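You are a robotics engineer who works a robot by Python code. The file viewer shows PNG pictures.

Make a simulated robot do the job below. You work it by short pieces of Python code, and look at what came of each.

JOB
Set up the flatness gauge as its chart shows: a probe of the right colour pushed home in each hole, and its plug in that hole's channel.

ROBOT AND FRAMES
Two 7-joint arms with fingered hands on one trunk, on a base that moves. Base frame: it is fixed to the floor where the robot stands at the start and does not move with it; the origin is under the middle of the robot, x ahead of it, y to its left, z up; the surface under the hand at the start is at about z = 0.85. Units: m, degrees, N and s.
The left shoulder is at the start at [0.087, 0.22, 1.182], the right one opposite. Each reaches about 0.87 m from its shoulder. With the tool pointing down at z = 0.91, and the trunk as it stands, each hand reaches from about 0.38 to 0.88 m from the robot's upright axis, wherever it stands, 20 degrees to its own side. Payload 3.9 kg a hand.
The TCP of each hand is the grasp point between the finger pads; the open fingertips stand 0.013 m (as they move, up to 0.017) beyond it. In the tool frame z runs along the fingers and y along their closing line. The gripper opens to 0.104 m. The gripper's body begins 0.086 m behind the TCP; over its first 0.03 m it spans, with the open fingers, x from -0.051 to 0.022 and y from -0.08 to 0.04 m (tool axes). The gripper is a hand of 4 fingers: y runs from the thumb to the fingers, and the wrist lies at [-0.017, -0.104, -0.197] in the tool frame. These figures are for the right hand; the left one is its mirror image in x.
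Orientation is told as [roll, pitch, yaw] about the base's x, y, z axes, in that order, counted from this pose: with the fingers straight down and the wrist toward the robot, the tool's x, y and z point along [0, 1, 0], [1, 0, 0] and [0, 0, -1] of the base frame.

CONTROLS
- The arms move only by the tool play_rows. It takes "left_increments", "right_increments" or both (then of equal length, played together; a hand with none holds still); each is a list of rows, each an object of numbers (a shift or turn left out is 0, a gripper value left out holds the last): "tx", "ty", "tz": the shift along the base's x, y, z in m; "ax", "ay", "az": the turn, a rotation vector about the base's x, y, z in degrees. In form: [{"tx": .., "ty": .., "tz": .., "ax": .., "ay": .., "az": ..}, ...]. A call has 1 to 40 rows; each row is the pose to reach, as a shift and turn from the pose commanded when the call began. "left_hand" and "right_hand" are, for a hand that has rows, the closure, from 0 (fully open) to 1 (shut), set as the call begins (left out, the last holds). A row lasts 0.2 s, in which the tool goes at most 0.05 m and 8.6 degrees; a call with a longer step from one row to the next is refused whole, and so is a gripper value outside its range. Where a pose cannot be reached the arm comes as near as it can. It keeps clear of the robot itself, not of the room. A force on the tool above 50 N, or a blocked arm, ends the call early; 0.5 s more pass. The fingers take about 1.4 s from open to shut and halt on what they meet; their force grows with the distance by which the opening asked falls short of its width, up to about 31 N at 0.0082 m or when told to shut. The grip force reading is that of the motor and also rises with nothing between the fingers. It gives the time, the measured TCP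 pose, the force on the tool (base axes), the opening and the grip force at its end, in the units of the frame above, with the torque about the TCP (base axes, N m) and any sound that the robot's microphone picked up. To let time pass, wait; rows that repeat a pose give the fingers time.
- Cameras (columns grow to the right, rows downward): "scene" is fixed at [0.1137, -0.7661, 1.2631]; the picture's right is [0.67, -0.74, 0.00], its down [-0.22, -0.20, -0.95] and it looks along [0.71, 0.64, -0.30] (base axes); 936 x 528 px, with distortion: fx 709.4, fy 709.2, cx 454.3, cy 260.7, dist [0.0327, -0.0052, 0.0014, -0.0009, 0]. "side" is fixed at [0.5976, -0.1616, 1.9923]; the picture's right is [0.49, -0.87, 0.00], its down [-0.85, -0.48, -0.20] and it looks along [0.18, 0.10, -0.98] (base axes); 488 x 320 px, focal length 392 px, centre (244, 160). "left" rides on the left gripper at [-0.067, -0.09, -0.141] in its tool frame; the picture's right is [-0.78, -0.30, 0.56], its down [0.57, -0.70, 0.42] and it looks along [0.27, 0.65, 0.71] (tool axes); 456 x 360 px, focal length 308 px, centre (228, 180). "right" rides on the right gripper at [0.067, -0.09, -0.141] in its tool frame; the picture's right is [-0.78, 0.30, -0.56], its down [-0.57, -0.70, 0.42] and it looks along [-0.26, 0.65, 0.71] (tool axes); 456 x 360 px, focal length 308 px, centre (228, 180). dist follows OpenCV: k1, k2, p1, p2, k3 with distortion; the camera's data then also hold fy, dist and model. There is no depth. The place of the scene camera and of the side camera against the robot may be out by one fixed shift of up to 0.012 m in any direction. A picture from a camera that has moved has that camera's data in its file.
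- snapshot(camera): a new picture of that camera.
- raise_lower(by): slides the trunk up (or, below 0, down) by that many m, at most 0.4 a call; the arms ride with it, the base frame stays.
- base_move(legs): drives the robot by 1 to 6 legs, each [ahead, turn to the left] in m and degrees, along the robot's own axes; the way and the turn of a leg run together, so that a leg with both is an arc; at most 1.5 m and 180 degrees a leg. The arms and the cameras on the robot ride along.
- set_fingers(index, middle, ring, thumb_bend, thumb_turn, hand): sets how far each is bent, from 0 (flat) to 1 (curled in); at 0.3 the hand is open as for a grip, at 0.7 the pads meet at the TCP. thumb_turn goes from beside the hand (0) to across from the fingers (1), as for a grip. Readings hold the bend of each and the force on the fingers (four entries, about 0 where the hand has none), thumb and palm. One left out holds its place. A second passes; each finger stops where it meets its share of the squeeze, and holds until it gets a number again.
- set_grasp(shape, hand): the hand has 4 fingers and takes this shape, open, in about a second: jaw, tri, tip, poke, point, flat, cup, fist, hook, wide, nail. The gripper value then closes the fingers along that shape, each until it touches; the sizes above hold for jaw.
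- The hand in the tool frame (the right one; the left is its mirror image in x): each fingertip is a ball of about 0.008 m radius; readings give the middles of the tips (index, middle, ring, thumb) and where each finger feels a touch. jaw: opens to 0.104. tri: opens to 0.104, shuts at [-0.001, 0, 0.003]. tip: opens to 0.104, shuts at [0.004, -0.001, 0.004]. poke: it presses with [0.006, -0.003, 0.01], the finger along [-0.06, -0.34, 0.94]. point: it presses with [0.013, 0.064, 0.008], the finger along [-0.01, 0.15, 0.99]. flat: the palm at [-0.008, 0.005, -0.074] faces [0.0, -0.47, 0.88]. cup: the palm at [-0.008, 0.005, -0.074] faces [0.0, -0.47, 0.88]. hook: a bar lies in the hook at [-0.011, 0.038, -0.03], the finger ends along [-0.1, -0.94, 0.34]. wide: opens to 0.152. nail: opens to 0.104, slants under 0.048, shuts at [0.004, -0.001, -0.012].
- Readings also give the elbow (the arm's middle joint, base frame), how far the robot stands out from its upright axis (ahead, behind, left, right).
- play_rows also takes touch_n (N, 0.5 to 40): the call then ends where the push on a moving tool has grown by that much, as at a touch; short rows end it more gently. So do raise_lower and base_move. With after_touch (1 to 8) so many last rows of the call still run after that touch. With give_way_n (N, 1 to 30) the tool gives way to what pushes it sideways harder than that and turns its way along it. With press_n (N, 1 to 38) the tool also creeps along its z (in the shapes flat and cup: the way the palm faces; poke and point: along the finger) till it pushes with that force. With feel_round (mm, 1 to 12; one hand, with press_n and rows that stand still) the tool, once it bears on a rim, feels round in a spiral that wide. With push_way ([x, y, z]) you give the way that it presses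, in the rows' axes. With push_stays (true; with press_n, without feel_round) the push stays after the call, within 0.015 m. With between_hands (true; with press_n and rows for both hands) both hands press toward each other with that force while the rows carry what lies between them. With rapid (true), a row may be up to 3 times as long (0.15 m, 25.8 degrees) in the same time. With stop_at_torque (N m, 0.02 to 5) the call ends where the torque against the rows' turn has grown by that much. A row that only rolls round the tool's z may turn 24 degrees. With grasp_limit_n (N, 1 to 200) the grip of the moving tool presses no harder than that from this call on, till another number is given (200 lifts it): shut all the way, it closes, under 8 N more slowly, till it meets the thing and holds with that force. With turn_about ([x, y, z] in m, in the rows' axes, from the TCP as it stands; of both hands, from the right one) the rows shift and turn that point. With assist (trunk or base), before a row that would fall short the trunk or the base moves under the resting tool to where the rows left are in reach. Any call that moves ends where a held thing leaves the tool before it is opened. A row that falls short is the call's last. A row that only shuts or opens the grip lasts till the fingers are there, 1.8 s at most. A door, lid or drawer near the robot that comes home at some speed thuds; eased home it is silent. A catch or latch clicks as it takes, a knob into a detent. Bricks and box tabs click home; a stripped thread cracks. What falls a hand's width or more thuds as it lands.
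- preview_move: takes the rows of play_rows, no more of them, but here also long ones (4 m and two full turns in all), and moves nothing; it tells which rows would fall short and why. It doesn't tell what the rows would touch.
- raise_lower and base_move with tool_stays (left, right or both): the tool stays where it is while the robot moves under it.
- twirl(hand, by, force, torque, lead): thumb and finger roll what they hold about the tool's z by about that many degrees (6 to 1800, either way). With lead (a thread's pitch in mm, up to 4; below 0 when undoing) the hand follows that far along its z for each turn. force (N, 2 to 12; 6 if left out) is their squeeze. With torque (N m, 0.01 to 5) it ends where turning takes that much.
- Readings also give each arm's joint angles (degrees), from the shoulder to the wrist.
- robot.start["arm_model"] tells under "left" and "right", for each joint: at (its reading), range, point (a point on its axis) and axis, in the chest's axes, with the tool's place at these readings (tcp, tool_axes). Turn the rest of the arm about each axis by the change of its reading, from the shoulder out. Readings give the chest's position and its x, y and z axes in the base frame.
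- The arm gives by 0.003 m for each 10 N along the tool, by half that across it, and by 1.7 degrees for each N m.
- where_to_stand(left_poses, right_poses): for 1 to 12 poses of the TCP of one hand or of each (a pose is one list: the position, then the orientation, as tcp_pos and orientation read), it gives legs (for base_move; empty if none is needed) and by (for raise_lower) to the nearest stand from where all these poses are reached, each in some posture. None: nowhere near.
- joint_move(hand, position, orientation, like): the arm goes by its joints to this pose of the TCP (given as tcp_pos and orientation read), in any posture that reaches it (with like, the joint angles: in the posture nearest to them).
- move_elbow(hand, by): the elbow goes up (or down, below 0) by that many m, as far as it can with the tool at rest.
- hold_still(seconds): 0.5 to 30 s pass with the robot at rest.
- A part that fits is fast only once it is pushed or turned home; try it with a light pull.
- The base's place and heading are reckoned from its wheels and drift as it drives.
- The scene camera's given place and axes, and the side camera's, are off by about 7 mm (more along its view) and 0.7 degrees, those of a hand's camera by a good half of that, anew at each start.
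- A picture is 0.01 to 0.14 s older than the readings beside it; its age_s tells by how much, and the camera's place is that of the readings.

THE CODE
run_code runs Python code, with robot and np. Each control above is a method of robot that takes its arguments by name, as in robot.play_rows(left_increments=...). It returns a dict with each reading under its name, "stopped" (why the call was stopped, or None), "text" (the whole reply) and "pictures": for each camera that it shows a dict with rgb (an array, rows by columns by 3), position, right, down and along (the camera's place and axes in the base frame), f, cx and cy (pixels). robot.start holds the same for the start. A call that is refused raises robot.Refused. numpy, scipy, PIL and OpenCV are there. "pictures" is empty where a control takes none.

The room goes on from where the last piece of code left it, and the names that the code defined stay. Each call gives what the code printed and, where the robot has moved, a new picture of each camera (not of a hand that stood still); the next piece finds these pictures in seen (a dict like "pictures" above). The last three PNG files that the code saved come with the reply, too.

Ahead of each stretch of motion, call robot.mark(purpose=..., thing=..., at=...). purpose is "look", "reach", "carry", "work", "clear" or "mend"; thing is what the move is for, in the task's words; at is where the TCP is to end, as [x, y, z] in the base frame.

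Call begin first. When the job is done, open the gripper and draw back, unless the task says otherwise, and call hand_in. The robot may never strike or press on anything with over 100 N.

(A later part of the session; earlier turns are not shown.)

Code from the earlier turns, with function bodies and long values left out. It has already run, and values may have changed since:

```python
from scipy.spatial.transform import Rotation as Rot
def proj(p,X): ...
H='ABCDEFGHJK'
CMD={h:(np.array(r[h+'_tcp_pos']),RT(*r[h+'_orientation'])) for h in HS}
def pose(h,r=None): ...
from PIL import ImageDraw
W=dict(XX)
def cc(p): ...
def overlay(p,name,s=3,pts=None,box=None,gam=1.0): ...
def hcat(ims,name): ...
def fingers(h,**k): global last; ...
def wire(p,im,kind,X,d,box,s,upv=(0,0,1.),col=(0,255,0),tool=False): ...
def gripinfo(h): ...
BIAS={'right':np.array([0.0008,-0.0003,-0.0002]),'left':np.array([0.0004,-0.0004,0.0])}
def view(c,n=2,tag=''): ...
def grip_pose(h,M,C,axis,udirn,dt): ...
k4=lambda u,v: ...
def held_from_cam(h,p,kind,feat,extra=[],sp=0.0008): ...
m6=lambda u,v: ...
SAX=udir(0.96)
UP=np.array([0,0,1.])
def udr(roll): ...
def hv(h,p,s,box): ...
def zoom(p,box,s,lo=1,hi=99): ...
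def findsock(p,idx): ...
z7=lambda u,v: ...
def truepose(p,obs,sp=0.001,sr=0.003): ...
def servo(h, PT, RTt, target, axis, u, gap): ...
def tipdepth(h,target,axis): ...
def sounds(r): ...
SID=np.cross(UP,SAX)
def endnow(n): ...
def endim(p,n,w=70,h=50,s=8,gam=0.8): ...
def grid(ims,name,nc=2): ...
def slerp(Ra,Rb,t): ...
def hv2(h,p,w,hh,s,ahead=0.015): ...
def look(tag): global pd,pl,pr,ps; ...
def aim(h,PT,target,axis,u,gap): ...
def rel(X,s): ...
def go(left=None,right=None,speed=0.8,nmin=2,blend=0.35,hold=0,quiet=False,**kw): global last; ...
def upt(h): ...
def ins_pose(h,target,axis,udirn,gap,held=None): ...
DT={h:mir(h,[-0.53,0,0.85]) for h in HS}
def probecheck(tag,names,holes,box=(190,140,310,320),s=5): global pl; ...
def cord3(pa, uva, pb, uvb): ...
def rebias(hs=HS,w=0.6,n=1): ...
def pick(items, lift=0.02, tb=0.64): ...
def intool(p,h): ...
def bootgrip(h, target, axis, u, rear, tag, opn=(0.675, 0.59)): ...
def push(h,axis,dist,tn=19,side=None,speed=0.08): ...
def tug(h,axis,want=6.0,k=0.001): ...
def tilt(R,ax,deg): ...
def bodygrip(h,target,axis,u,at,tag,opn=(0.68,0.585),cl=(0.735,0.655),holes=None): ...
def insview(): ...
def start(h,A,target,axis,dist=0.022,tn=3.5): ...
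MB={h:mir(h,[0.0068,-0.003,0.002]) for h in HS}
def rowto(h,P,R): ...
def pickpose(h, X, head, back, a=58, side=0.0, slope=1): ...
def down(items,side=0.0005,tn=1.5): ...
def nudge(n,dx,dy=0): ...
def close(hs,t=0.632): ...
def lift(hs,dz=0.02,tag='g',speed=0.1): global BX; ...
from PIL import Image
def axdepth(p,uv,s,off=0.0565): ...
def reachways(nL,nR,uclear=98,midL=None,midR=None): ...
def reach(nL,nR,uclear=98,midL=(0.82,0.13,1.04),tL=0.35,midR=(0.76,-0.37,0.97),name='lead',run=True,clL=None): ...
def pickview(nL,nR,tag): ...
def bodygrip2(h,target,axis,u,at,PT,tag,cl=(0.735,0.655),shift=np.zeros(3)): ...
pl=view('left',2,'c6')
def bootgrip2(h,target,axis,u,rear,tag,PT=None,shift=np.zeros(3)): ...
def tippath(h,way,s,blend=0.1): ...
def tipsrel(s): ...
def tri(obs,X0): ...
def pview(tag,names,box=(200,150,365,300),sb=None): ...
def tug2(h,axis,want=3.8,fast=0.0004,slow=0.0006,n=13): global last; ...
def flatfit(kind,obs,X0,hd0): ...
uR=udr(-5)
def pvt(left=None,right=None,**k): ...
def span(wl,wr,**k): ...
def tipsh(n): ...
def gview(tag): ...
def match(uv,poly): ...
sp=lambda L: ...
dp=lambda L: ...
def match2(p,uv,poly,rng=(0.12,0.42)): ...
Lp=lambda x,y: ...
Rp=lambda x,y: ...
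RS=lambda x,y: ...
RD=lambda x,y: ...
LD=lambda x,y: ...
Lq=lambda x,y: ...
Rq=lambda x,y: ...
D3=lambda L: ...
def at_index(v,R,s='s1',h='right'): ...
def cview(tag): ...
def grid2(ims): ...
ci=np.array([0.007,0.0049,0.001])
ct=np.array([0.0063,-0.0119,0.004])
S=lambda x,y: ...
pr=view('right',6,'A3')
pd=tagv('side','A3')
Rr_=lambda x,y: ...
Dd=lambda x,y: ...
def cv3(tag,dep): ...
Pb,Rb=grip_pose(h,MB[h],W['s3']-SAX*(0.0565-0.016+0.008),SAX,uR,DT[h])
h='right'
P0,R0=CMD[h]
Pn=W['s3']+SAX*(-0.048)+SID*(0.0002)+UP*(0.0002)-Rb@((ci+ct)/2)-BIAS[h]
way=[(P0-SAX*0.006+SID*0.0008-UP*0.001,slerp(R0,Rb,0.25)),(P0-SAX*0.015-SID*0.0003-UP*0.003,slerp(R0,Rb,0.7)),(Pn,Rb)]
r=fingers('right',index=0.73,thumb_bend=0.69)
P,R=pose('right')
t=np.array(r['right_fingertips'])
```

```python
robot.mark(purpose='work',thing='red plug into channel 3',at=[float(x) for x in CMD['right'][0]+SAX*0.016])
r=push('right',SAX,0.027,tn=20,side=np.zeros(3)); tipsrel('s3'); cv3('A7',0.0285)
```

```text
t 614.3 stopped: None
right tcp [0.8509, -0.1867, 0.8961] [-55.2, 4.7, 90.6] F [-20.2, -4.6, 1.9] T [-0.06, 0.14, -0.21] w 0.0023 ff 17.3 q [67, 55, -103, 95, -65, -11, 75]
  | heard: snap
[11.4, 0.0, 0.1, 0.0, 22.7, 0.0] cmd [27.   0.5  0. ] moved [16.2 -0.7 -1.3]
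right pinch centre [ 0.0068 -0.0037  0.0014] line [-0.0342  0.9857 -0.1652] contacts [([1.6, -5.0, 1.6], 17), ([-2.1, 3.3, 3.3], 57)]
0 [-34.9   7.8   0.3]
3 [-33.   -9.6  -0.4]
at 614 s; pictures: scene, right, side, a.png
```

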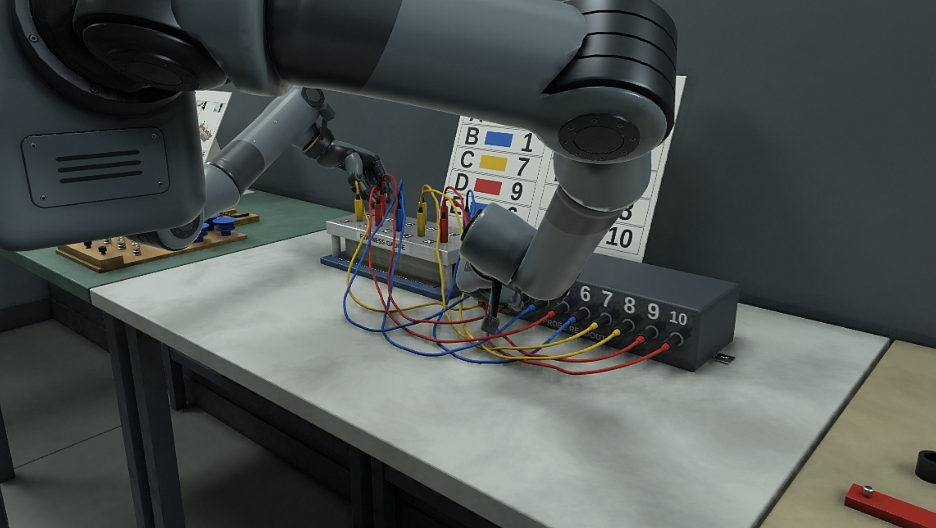

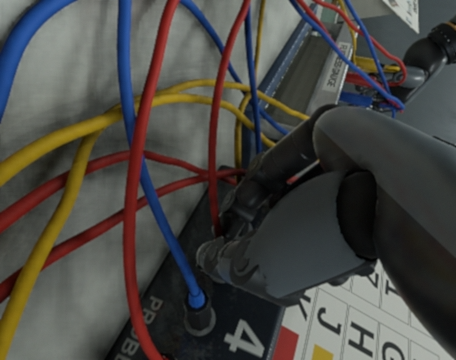

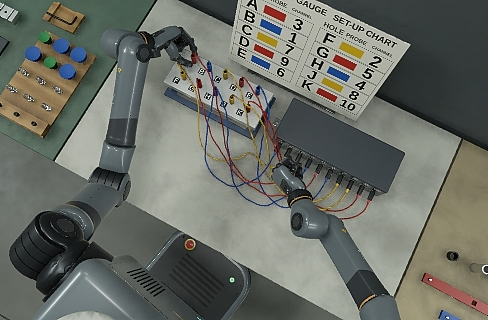

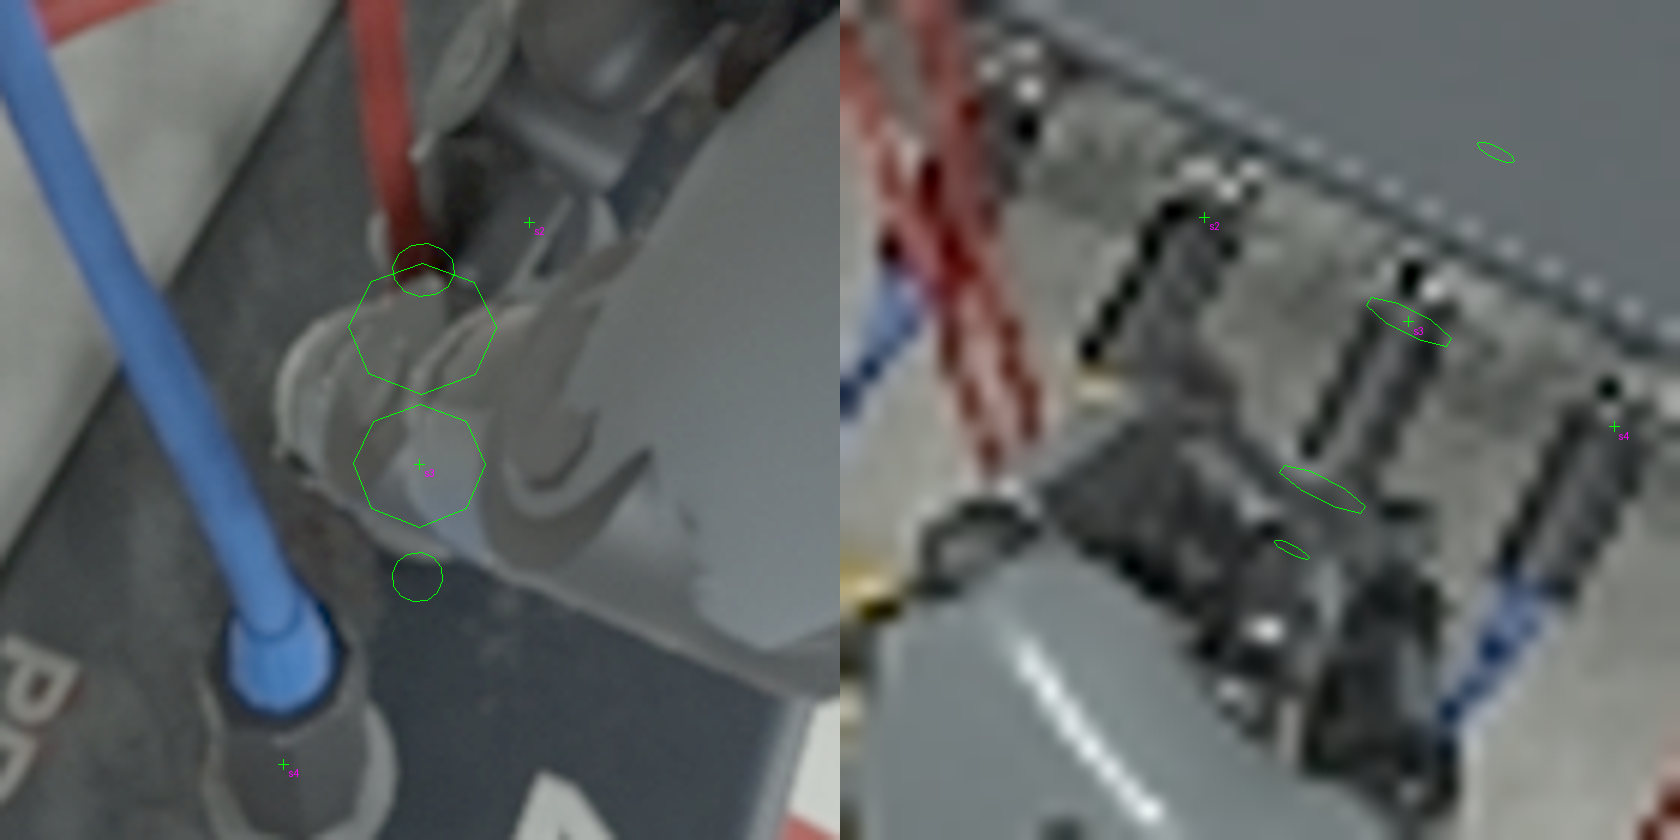

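```python
robot.mark(purpose='work',thing='red plug in channel 3, light pull',at=[float(x) for x in CMD['right'][0]-SAX*0.016])
P0,R0=CMD['right']; Ph=pose('right')[0]
r=go(right=[(P0-SAX*0.012,R0),(P0-SAX*0.016,R0)],speed=0.08,hold=2,blend=0.05); print(np.round(1000*(pose('right')[0]-Ph),1)); print([l for l in r['text'].split('\n') if 'mean' in l]); gripinfo('right'); tipsrel('s3'); print(r['right_finger forces'])
```

```text
t 616.0 stopped: None
right tcp [0.8473, -0.1867, 0.8948] [-55.9, 4.8, 90.4] F [0.8, -2.3, 0.0] T [0.02, -0.01, -0.04] w 0.0033 ff 9.0 q [67, 56, -105, 97, -63, -14, 73]
[-3.6  0.  -1.3]
['left_mean force: [0.25, -0.15, -0.13]', 'right_mean force: [0.53, -2.64, -0.04]']
right pinch centre [ 0.0046 -0.0039  0.0026] line [ 0.2377  0.9509 -0.1981] contacts [([-0.3, -4.9, 0.6], 11), ([-1.2, 5.6, 2.2], 41)]
0 [-37.9   7.3  -1.6]
3 [-32.8  -9.3   1.3]
[6.3, 0.1, 0.0, 0.0, 12.2, 0.1]
at 616 s; pictures: scene, right, side
```

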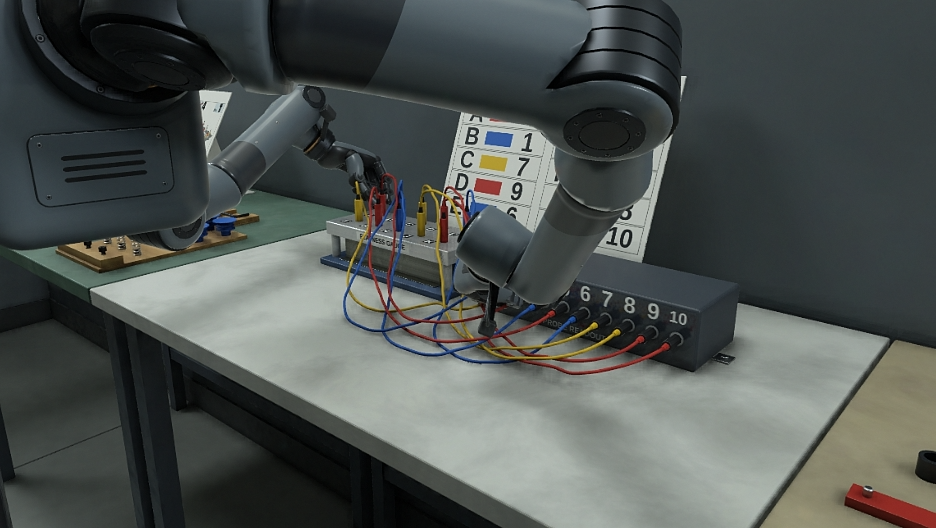

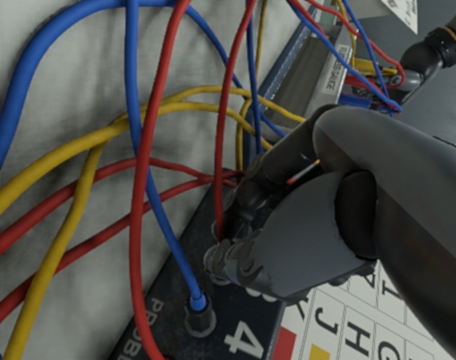

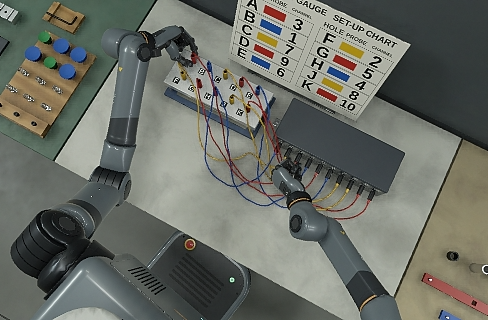

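```python
P0,R0=CMD['right']; Ph=pose('right')[0]
r=go(right=[(P0-SAX*0.003-SID*0.001,R0)],speed=0.05,hold=2); print(np.round(1000*(pose('right')[0]-Ph),1)); print([l for l in r['text'].split('\n') if 'mean' in l]); gripinfo('right'); tipsrel('s3'); print(r['right_finger forces'])
```

```text
t 617.5 stopped: None
right tcp [0.8418, -0.1831, 0.8948] [-55.7, 4.7, 91.0] F [0.6, 3.1, -0.1] T [0.04, 0.01, -0.02] w 0.0 ff 0.7 q [67, 56, -104, 98, -64, -14, 73]
[-5.5  3.6  0. ]
['left_mean force: [0.17, 0.28, -0.33]', 'right_mean force: [2.34, 2.86, -0.14]']
right pinch centre [ 0.0094 -0.0054  0.0012] line [-0.2955  0.9183 -0.2635] contacts [([-4.5, -4.2, 3.7], 61), ([-7.3, 3.8, 0.9], 49)]
0 [-44.8   6.8  -1.2]
3 [-44.2  -5.1  -5.2]
[1.2, 0.1, 0.0, 0.1, 1.0, 0.0]
at 618 s; pictures: scene, right, side
```

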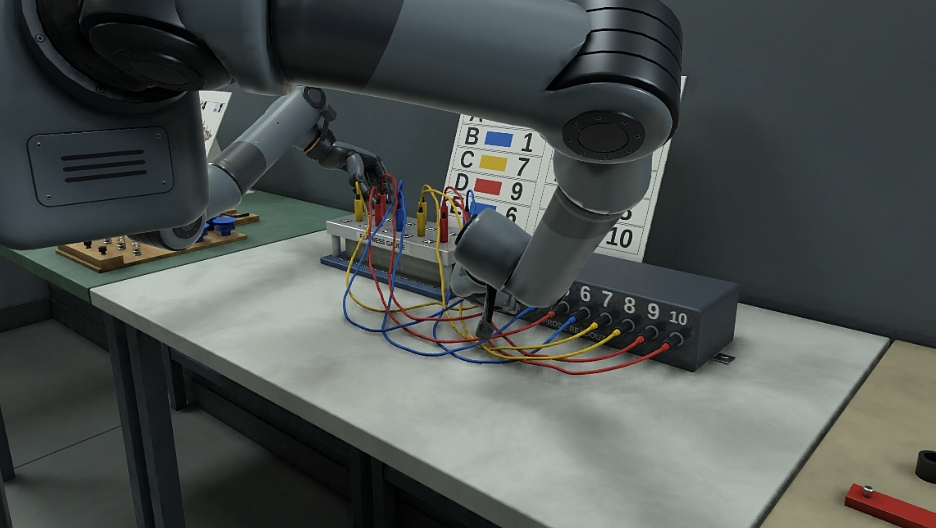

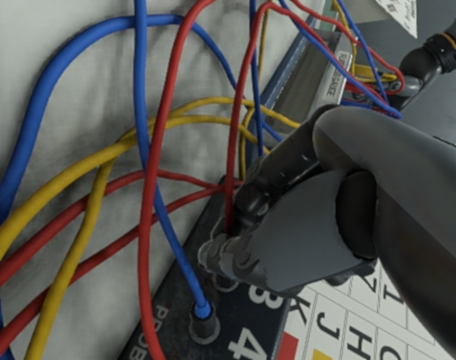

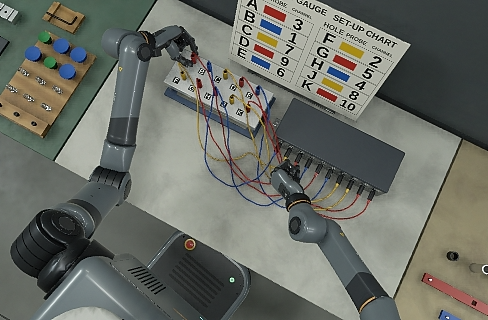

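```python
robot.mark(purpose='clear',thing='red plug in channel 3 and red probe in hole A',at=[0.74,-0.38,1.12])
r=fingers('right',index=0.695,thumb_bend=0.635,thumb_turn=0.95); tipsrel('s3'); rebias(w=0.7)
Pl,Rl=CMD['left']; Pr,Rr=CMD['right']
cl=[(Pl+np.array([0.001,0.004,0.015]),Rl),(Pl+np.array([0.0,0.02,0.06]),Rl)]
cr=[(Pr-SAX*0.004+UP*0.014,Rr),(Pr-SAX*0.02+UP*0.055,Rr)]
el=[(np.array([0.86,0.30,1.11])-BIAS['left'],Rl)]; er=[(Pr-SAX*0.05+UP*0.13-SID*0.06,Rr),(np.array([0.74,-0.38,1.12])-BIAS['right'],Rr)]
print(pvt(left=cl+el,right=cr+er))
r=go(left=cl,right=cr,speed=0.4)
look('Z1')
hcat([zoom(pl,(0,0,456,360),1.8) if False else Image.fromarray(pl['rgb']).resize((820,647),Image.BICUBIC),Image.fromarray((255*(pr['rgb']/255.)**0.7).astype(np.uint8)).resize((820,647),Image.BICUBIC)],'a.png')
```

```text
right w 0.0133 ff 0.2 bend [0.69, 1.0, 1.0, 0.65, 0.96] F [-0.9, -0.7, 0.0] stopped None
right index [ 0.8402 -0.1782  0.8879] thumb [ 0.8413 -0.2061  0.8895] tool [0.0072 0.0091 0.0032] [ 0.0074 -0.0189  0.0042] forces [0.1, 0.1, 0.0, 0.0, 0.0, 0.0] {}
0 [-41.8  11.9  -2.1]
3 [-41.1 -16.   -0.5]
left err-bias [ 1.  -2.   0.2]
right err-bias [-1.6  0.1 -0.9]
(10, 'every row is in reach')
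t 621.0 stopped: None
left tcp [0.9671, 0.2378, 1.0158] [-34.3, 1.7, 7.7] F [0.6, -0.2, -0.3] T [0.03, 0.01, -0.03] w 0.0187 ff 0.2 q [23, 19, 30, 96, 38, -88, 15]
right tcp [0.8233, -0.1877, 0.9517] [-55.8, 4.9, 90.7] F [0.8, 0.9, 1.5] T [-0.02, -0.02, 0.01] w 0.0134 ff 0.1 q [78, 63, -113, 110, -52, -18, 66]
at 621 s; pictures: scene, right, left, side, a.png
```

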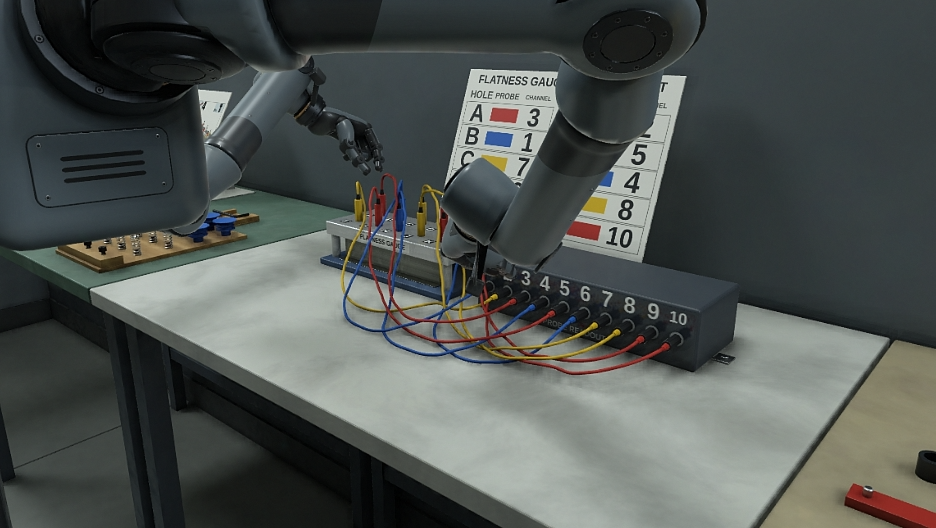

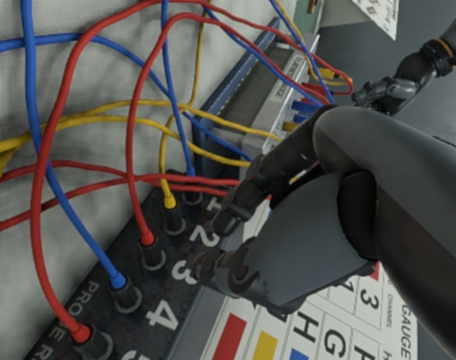

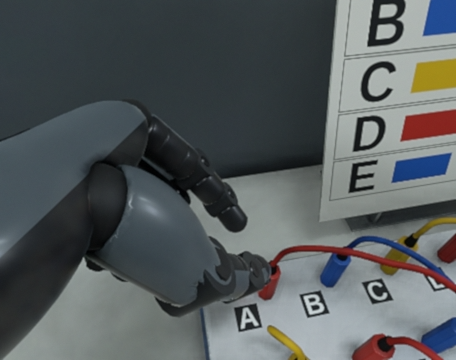

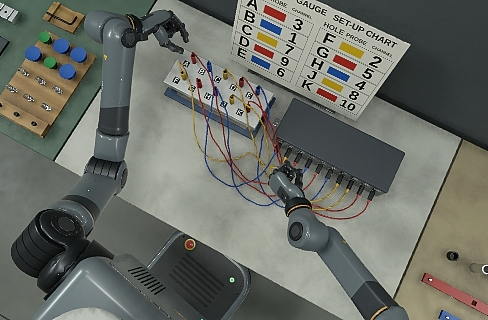

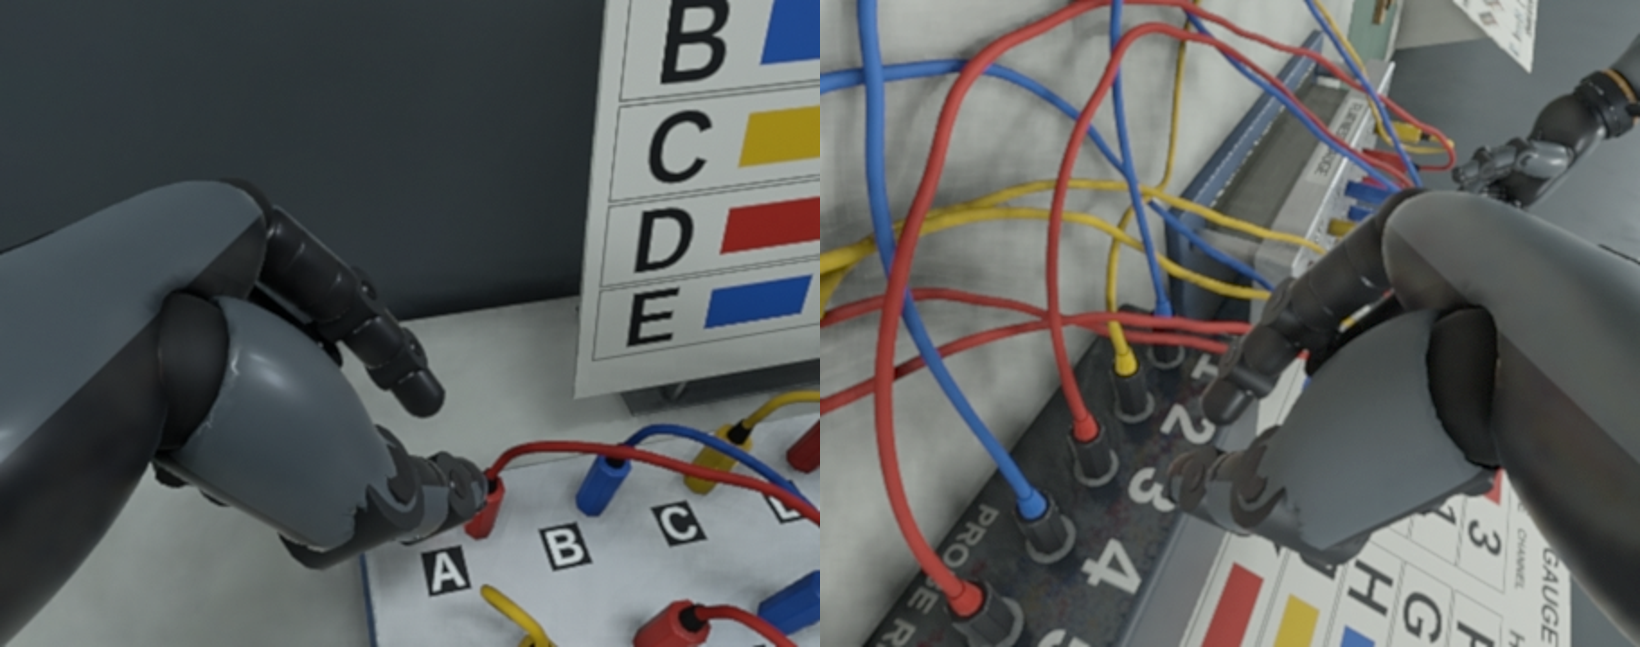

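```python
robot.mark(purpose='clear',thing='flatness gauge and readout box',at=[0.74,-0.38,1.12])
el=[(CMD['left'][0]+np.array([-0.02,0.02,0.055]),Rl)]+el
r=go(left=el,right=er,speed=0.7,left_hand=0.0,right_hand=0.0)
pl=view('left',3,'Z2'); pr=view('right',3,'Z2'); ps=view('scene',8,'Z2'); pd=view('side',8,'Z2')
bx=(335,160,505,265); im=overlay(ps,None,9,pts={},box=bx,gam=0.8); d=ImageDraw.Draw(im)
for k in H:
    for X,c in ((W[k]+UP*0.04,(0,255,0)),(W[k],(255,0,255))):
        u=(proj(cc(ps),X)[0]-bx[:2])*9; d.line([u[0]-22,u[1],u[0]+22,u[1]],fill=c)
    d.text((u[0]+24,u[1]),k,fill=(255,255,0))
im.save('a.png')
bx=(465,255,705,365); im=overlay(ps,None,7,pts={},box=bx,gam=0.6)
for i in range(1,11): wire(ps,im,'plug',W['s%d'%i]-SAX*0.014,SAX,bx,7,upv=(0,0,1)) if False else None
d=ImageDraw.Draw(im)
for i in range(1,11):
    u=(proj(cc(ps),W['s%d'%i]-SAX*0.038)[0]-bx[:2])*7; d.ellipse([u[0]-3,u[1]-3,u[0]+3,u[1]+3],fill=(0,255,0))
im.save('b.png')
overlay(pd,'c.png',6,pts={},box=(155,35,415,235),gam=0.85)
```

```text
t 623.8 stopped: None
left tcp [0.8602, 0.3002, 1.1097] [-34.3, 1.7, 7.7] F [-0.2, 1.0, -0.2] T [-0.02, 0.01, 0.01] w 0.0949 ff 0.0 q [11, 30, 40, 116, 56, -102, 24]
right tcp [0.7405, -0.3823, 1.1201] [-55.6, 4.8, 90.5] F [1.1, -0.2, -0.8] T [0.03, -0.04, -0.01] w 0.1021 ff 0.1 q [-40, 98, 23, 124, -32, 25, 39]
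at 635 s; pictures: scene, right, left, side, a.png, b.png, c.png
```

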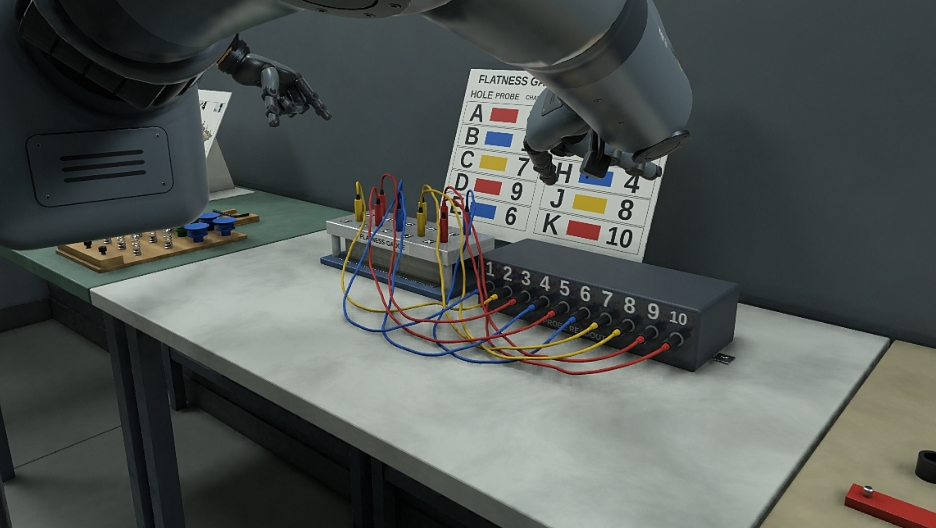

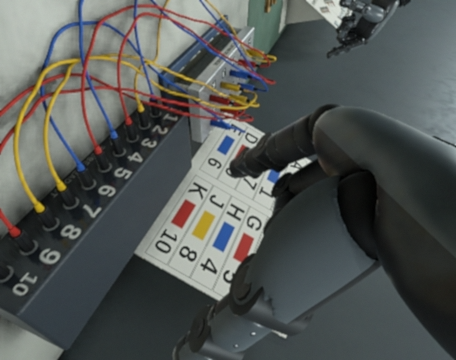

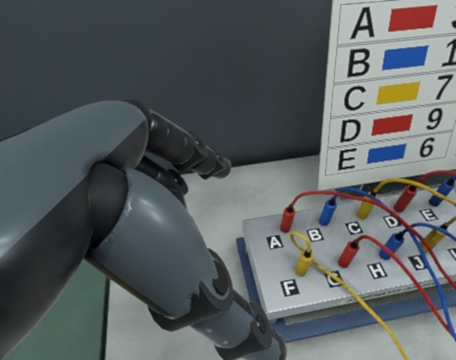

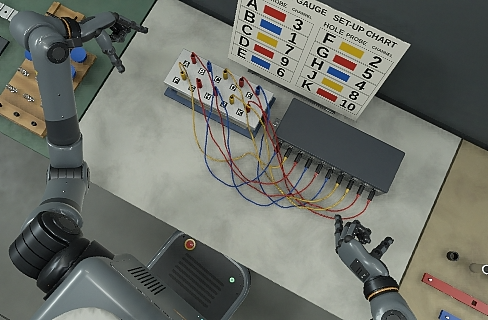

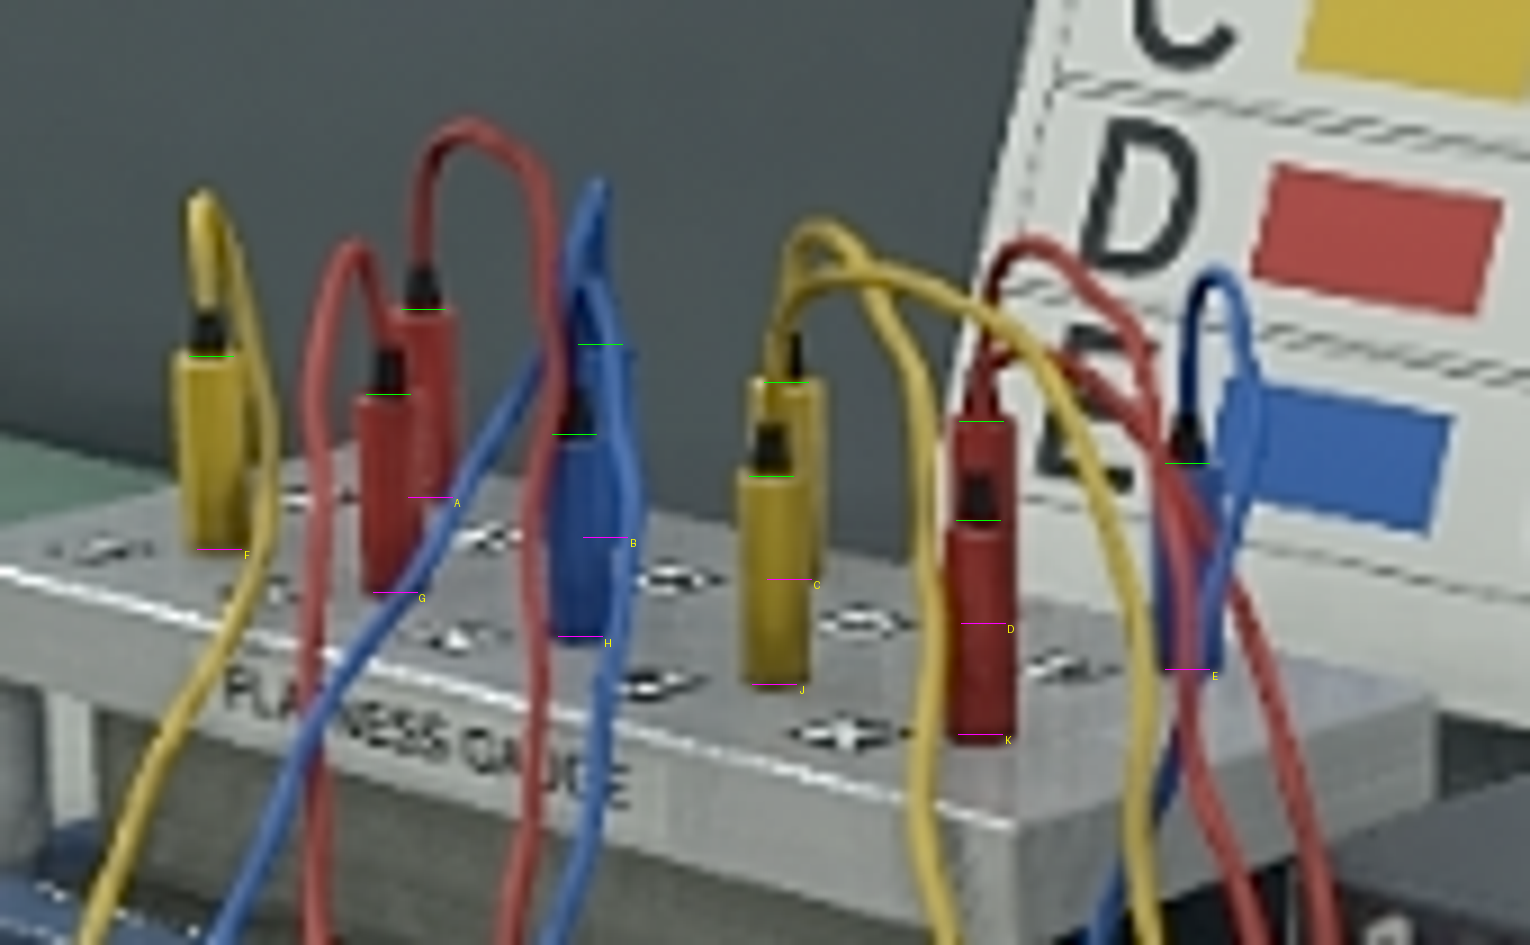

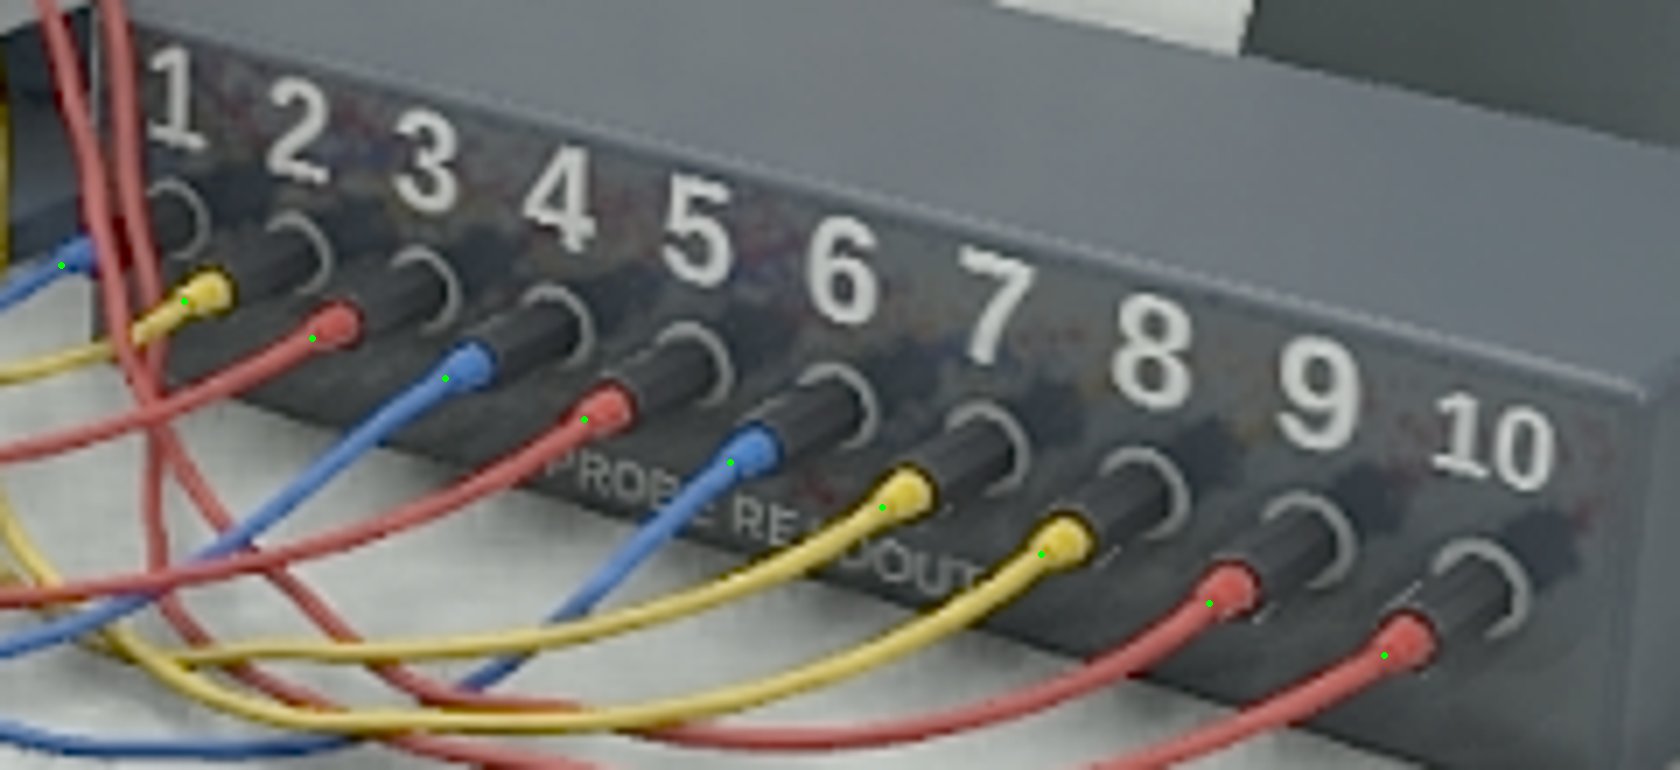

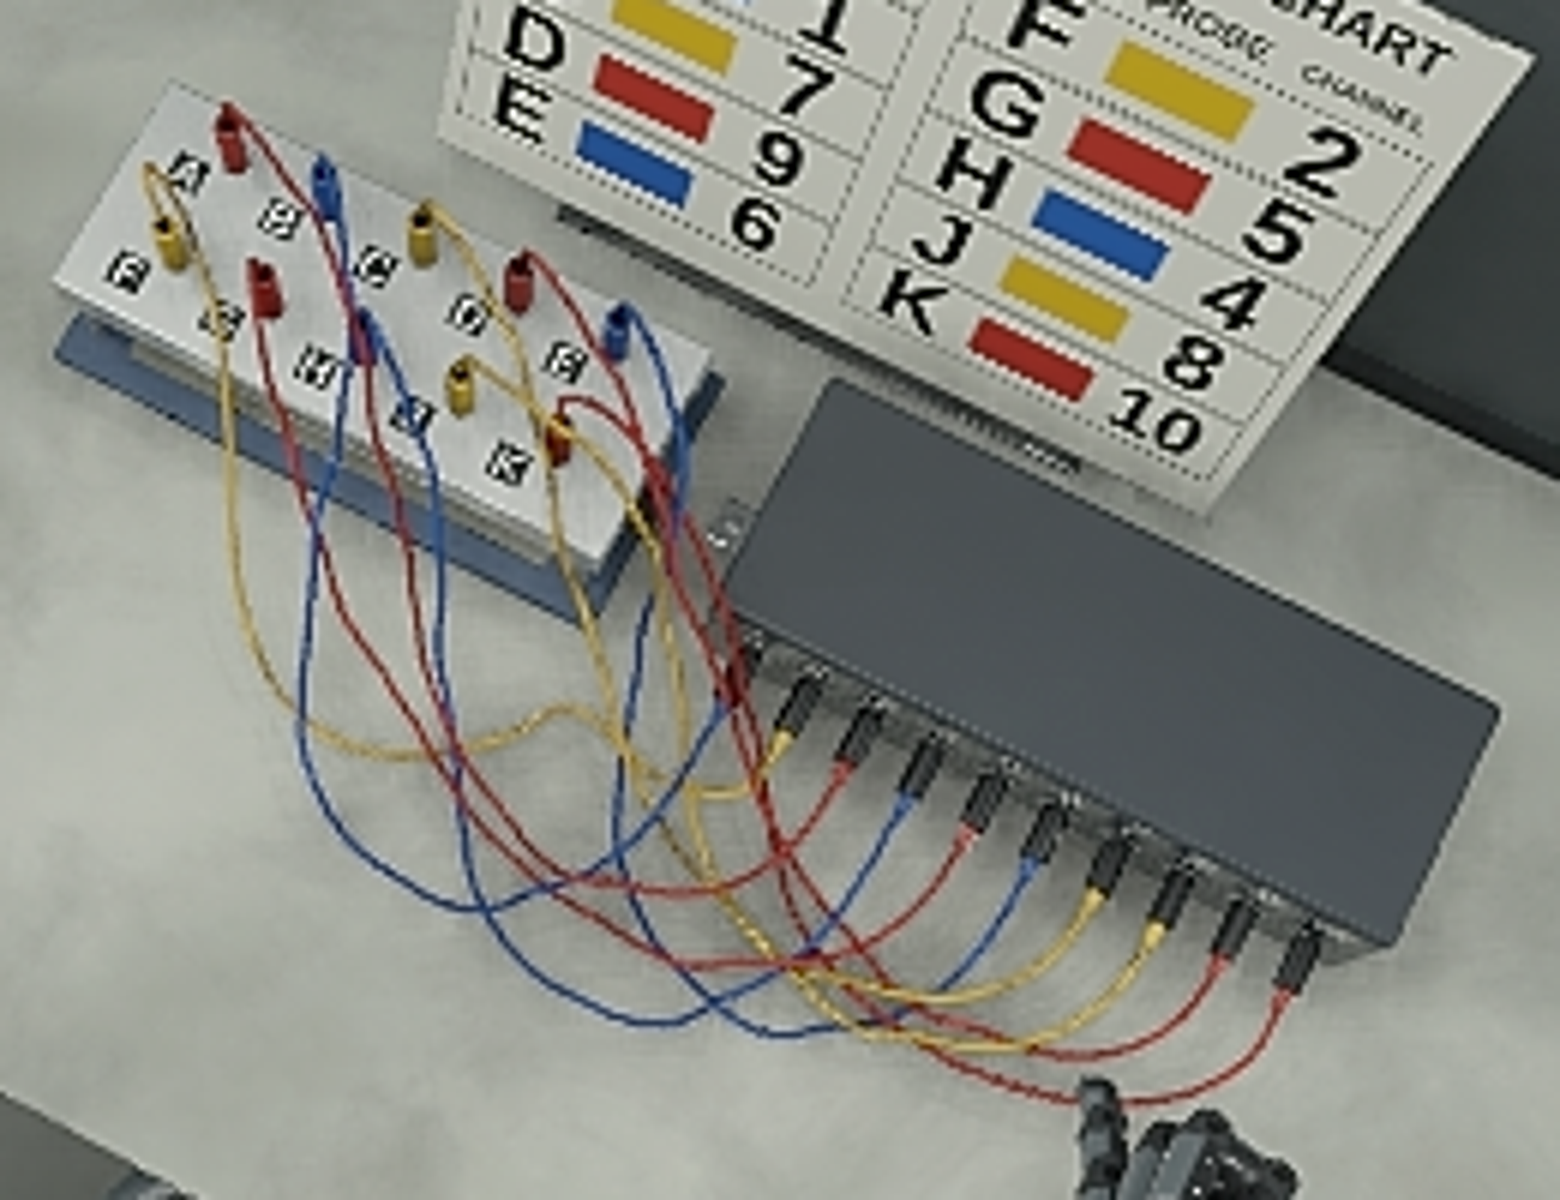

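```python
pl=view('left',5,'Z3'); ps2=view('scene',4,'Z3'); pd2=view('side',4,'Z3')
bx=(255,165,456,305); im=overlay(pl,None,8,pts={},box=bx,gam=0.75); im.save('a.png')
s0=robot.start['pictures']
a=Image.fromarray(s0['side']['rgb']).resize((830,544),Image.BICUBIC); b=Image.fromarray(pd2['rgb']).resize((830,544),Image.BICUBIC); hcat([a,b],'b.png')
df=np.abs(ps2['rgb'].astype(float)-ps['rgb'].astype(float)).mean(2); print('change in gauge/box region',df[170:380,320:700].max(),df[170:380,320:700].mean())
```

```text
change in gauge/box region 4.333333333333333 0.38773182957393487
at 643 s; pictures: a.png, b.png
```

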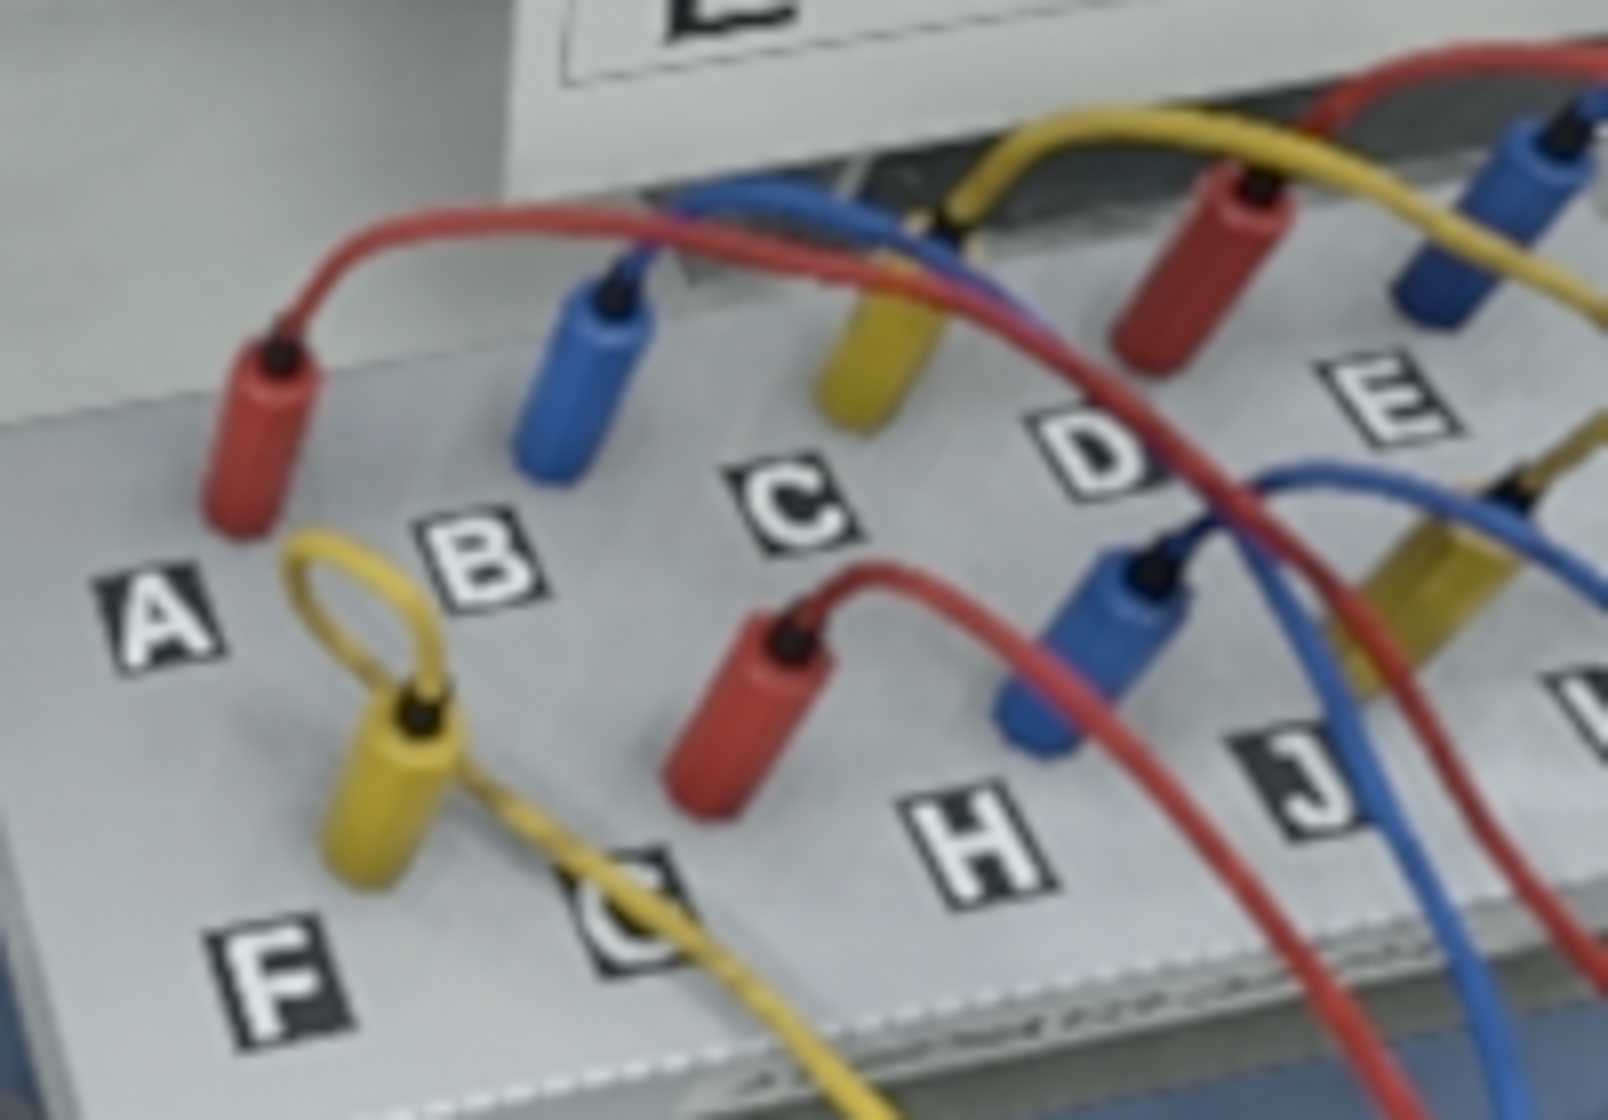

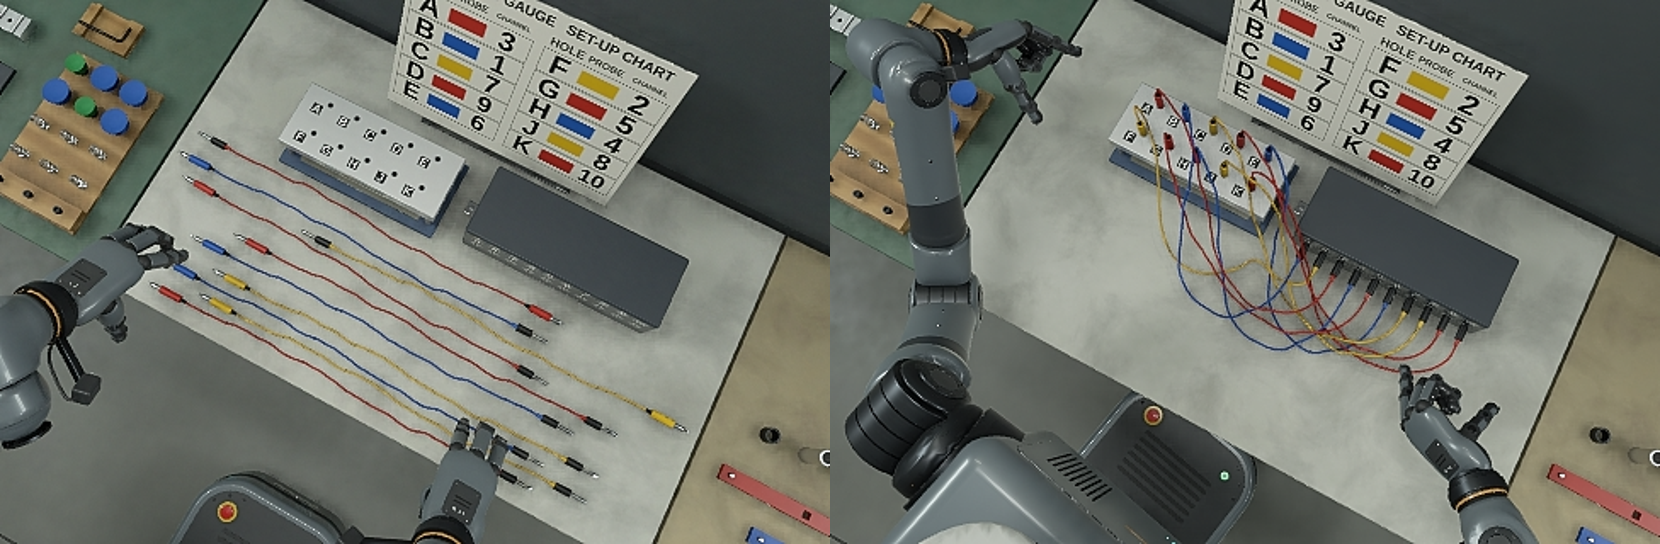

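Request:
hand_in()

```text
Handed in.
```

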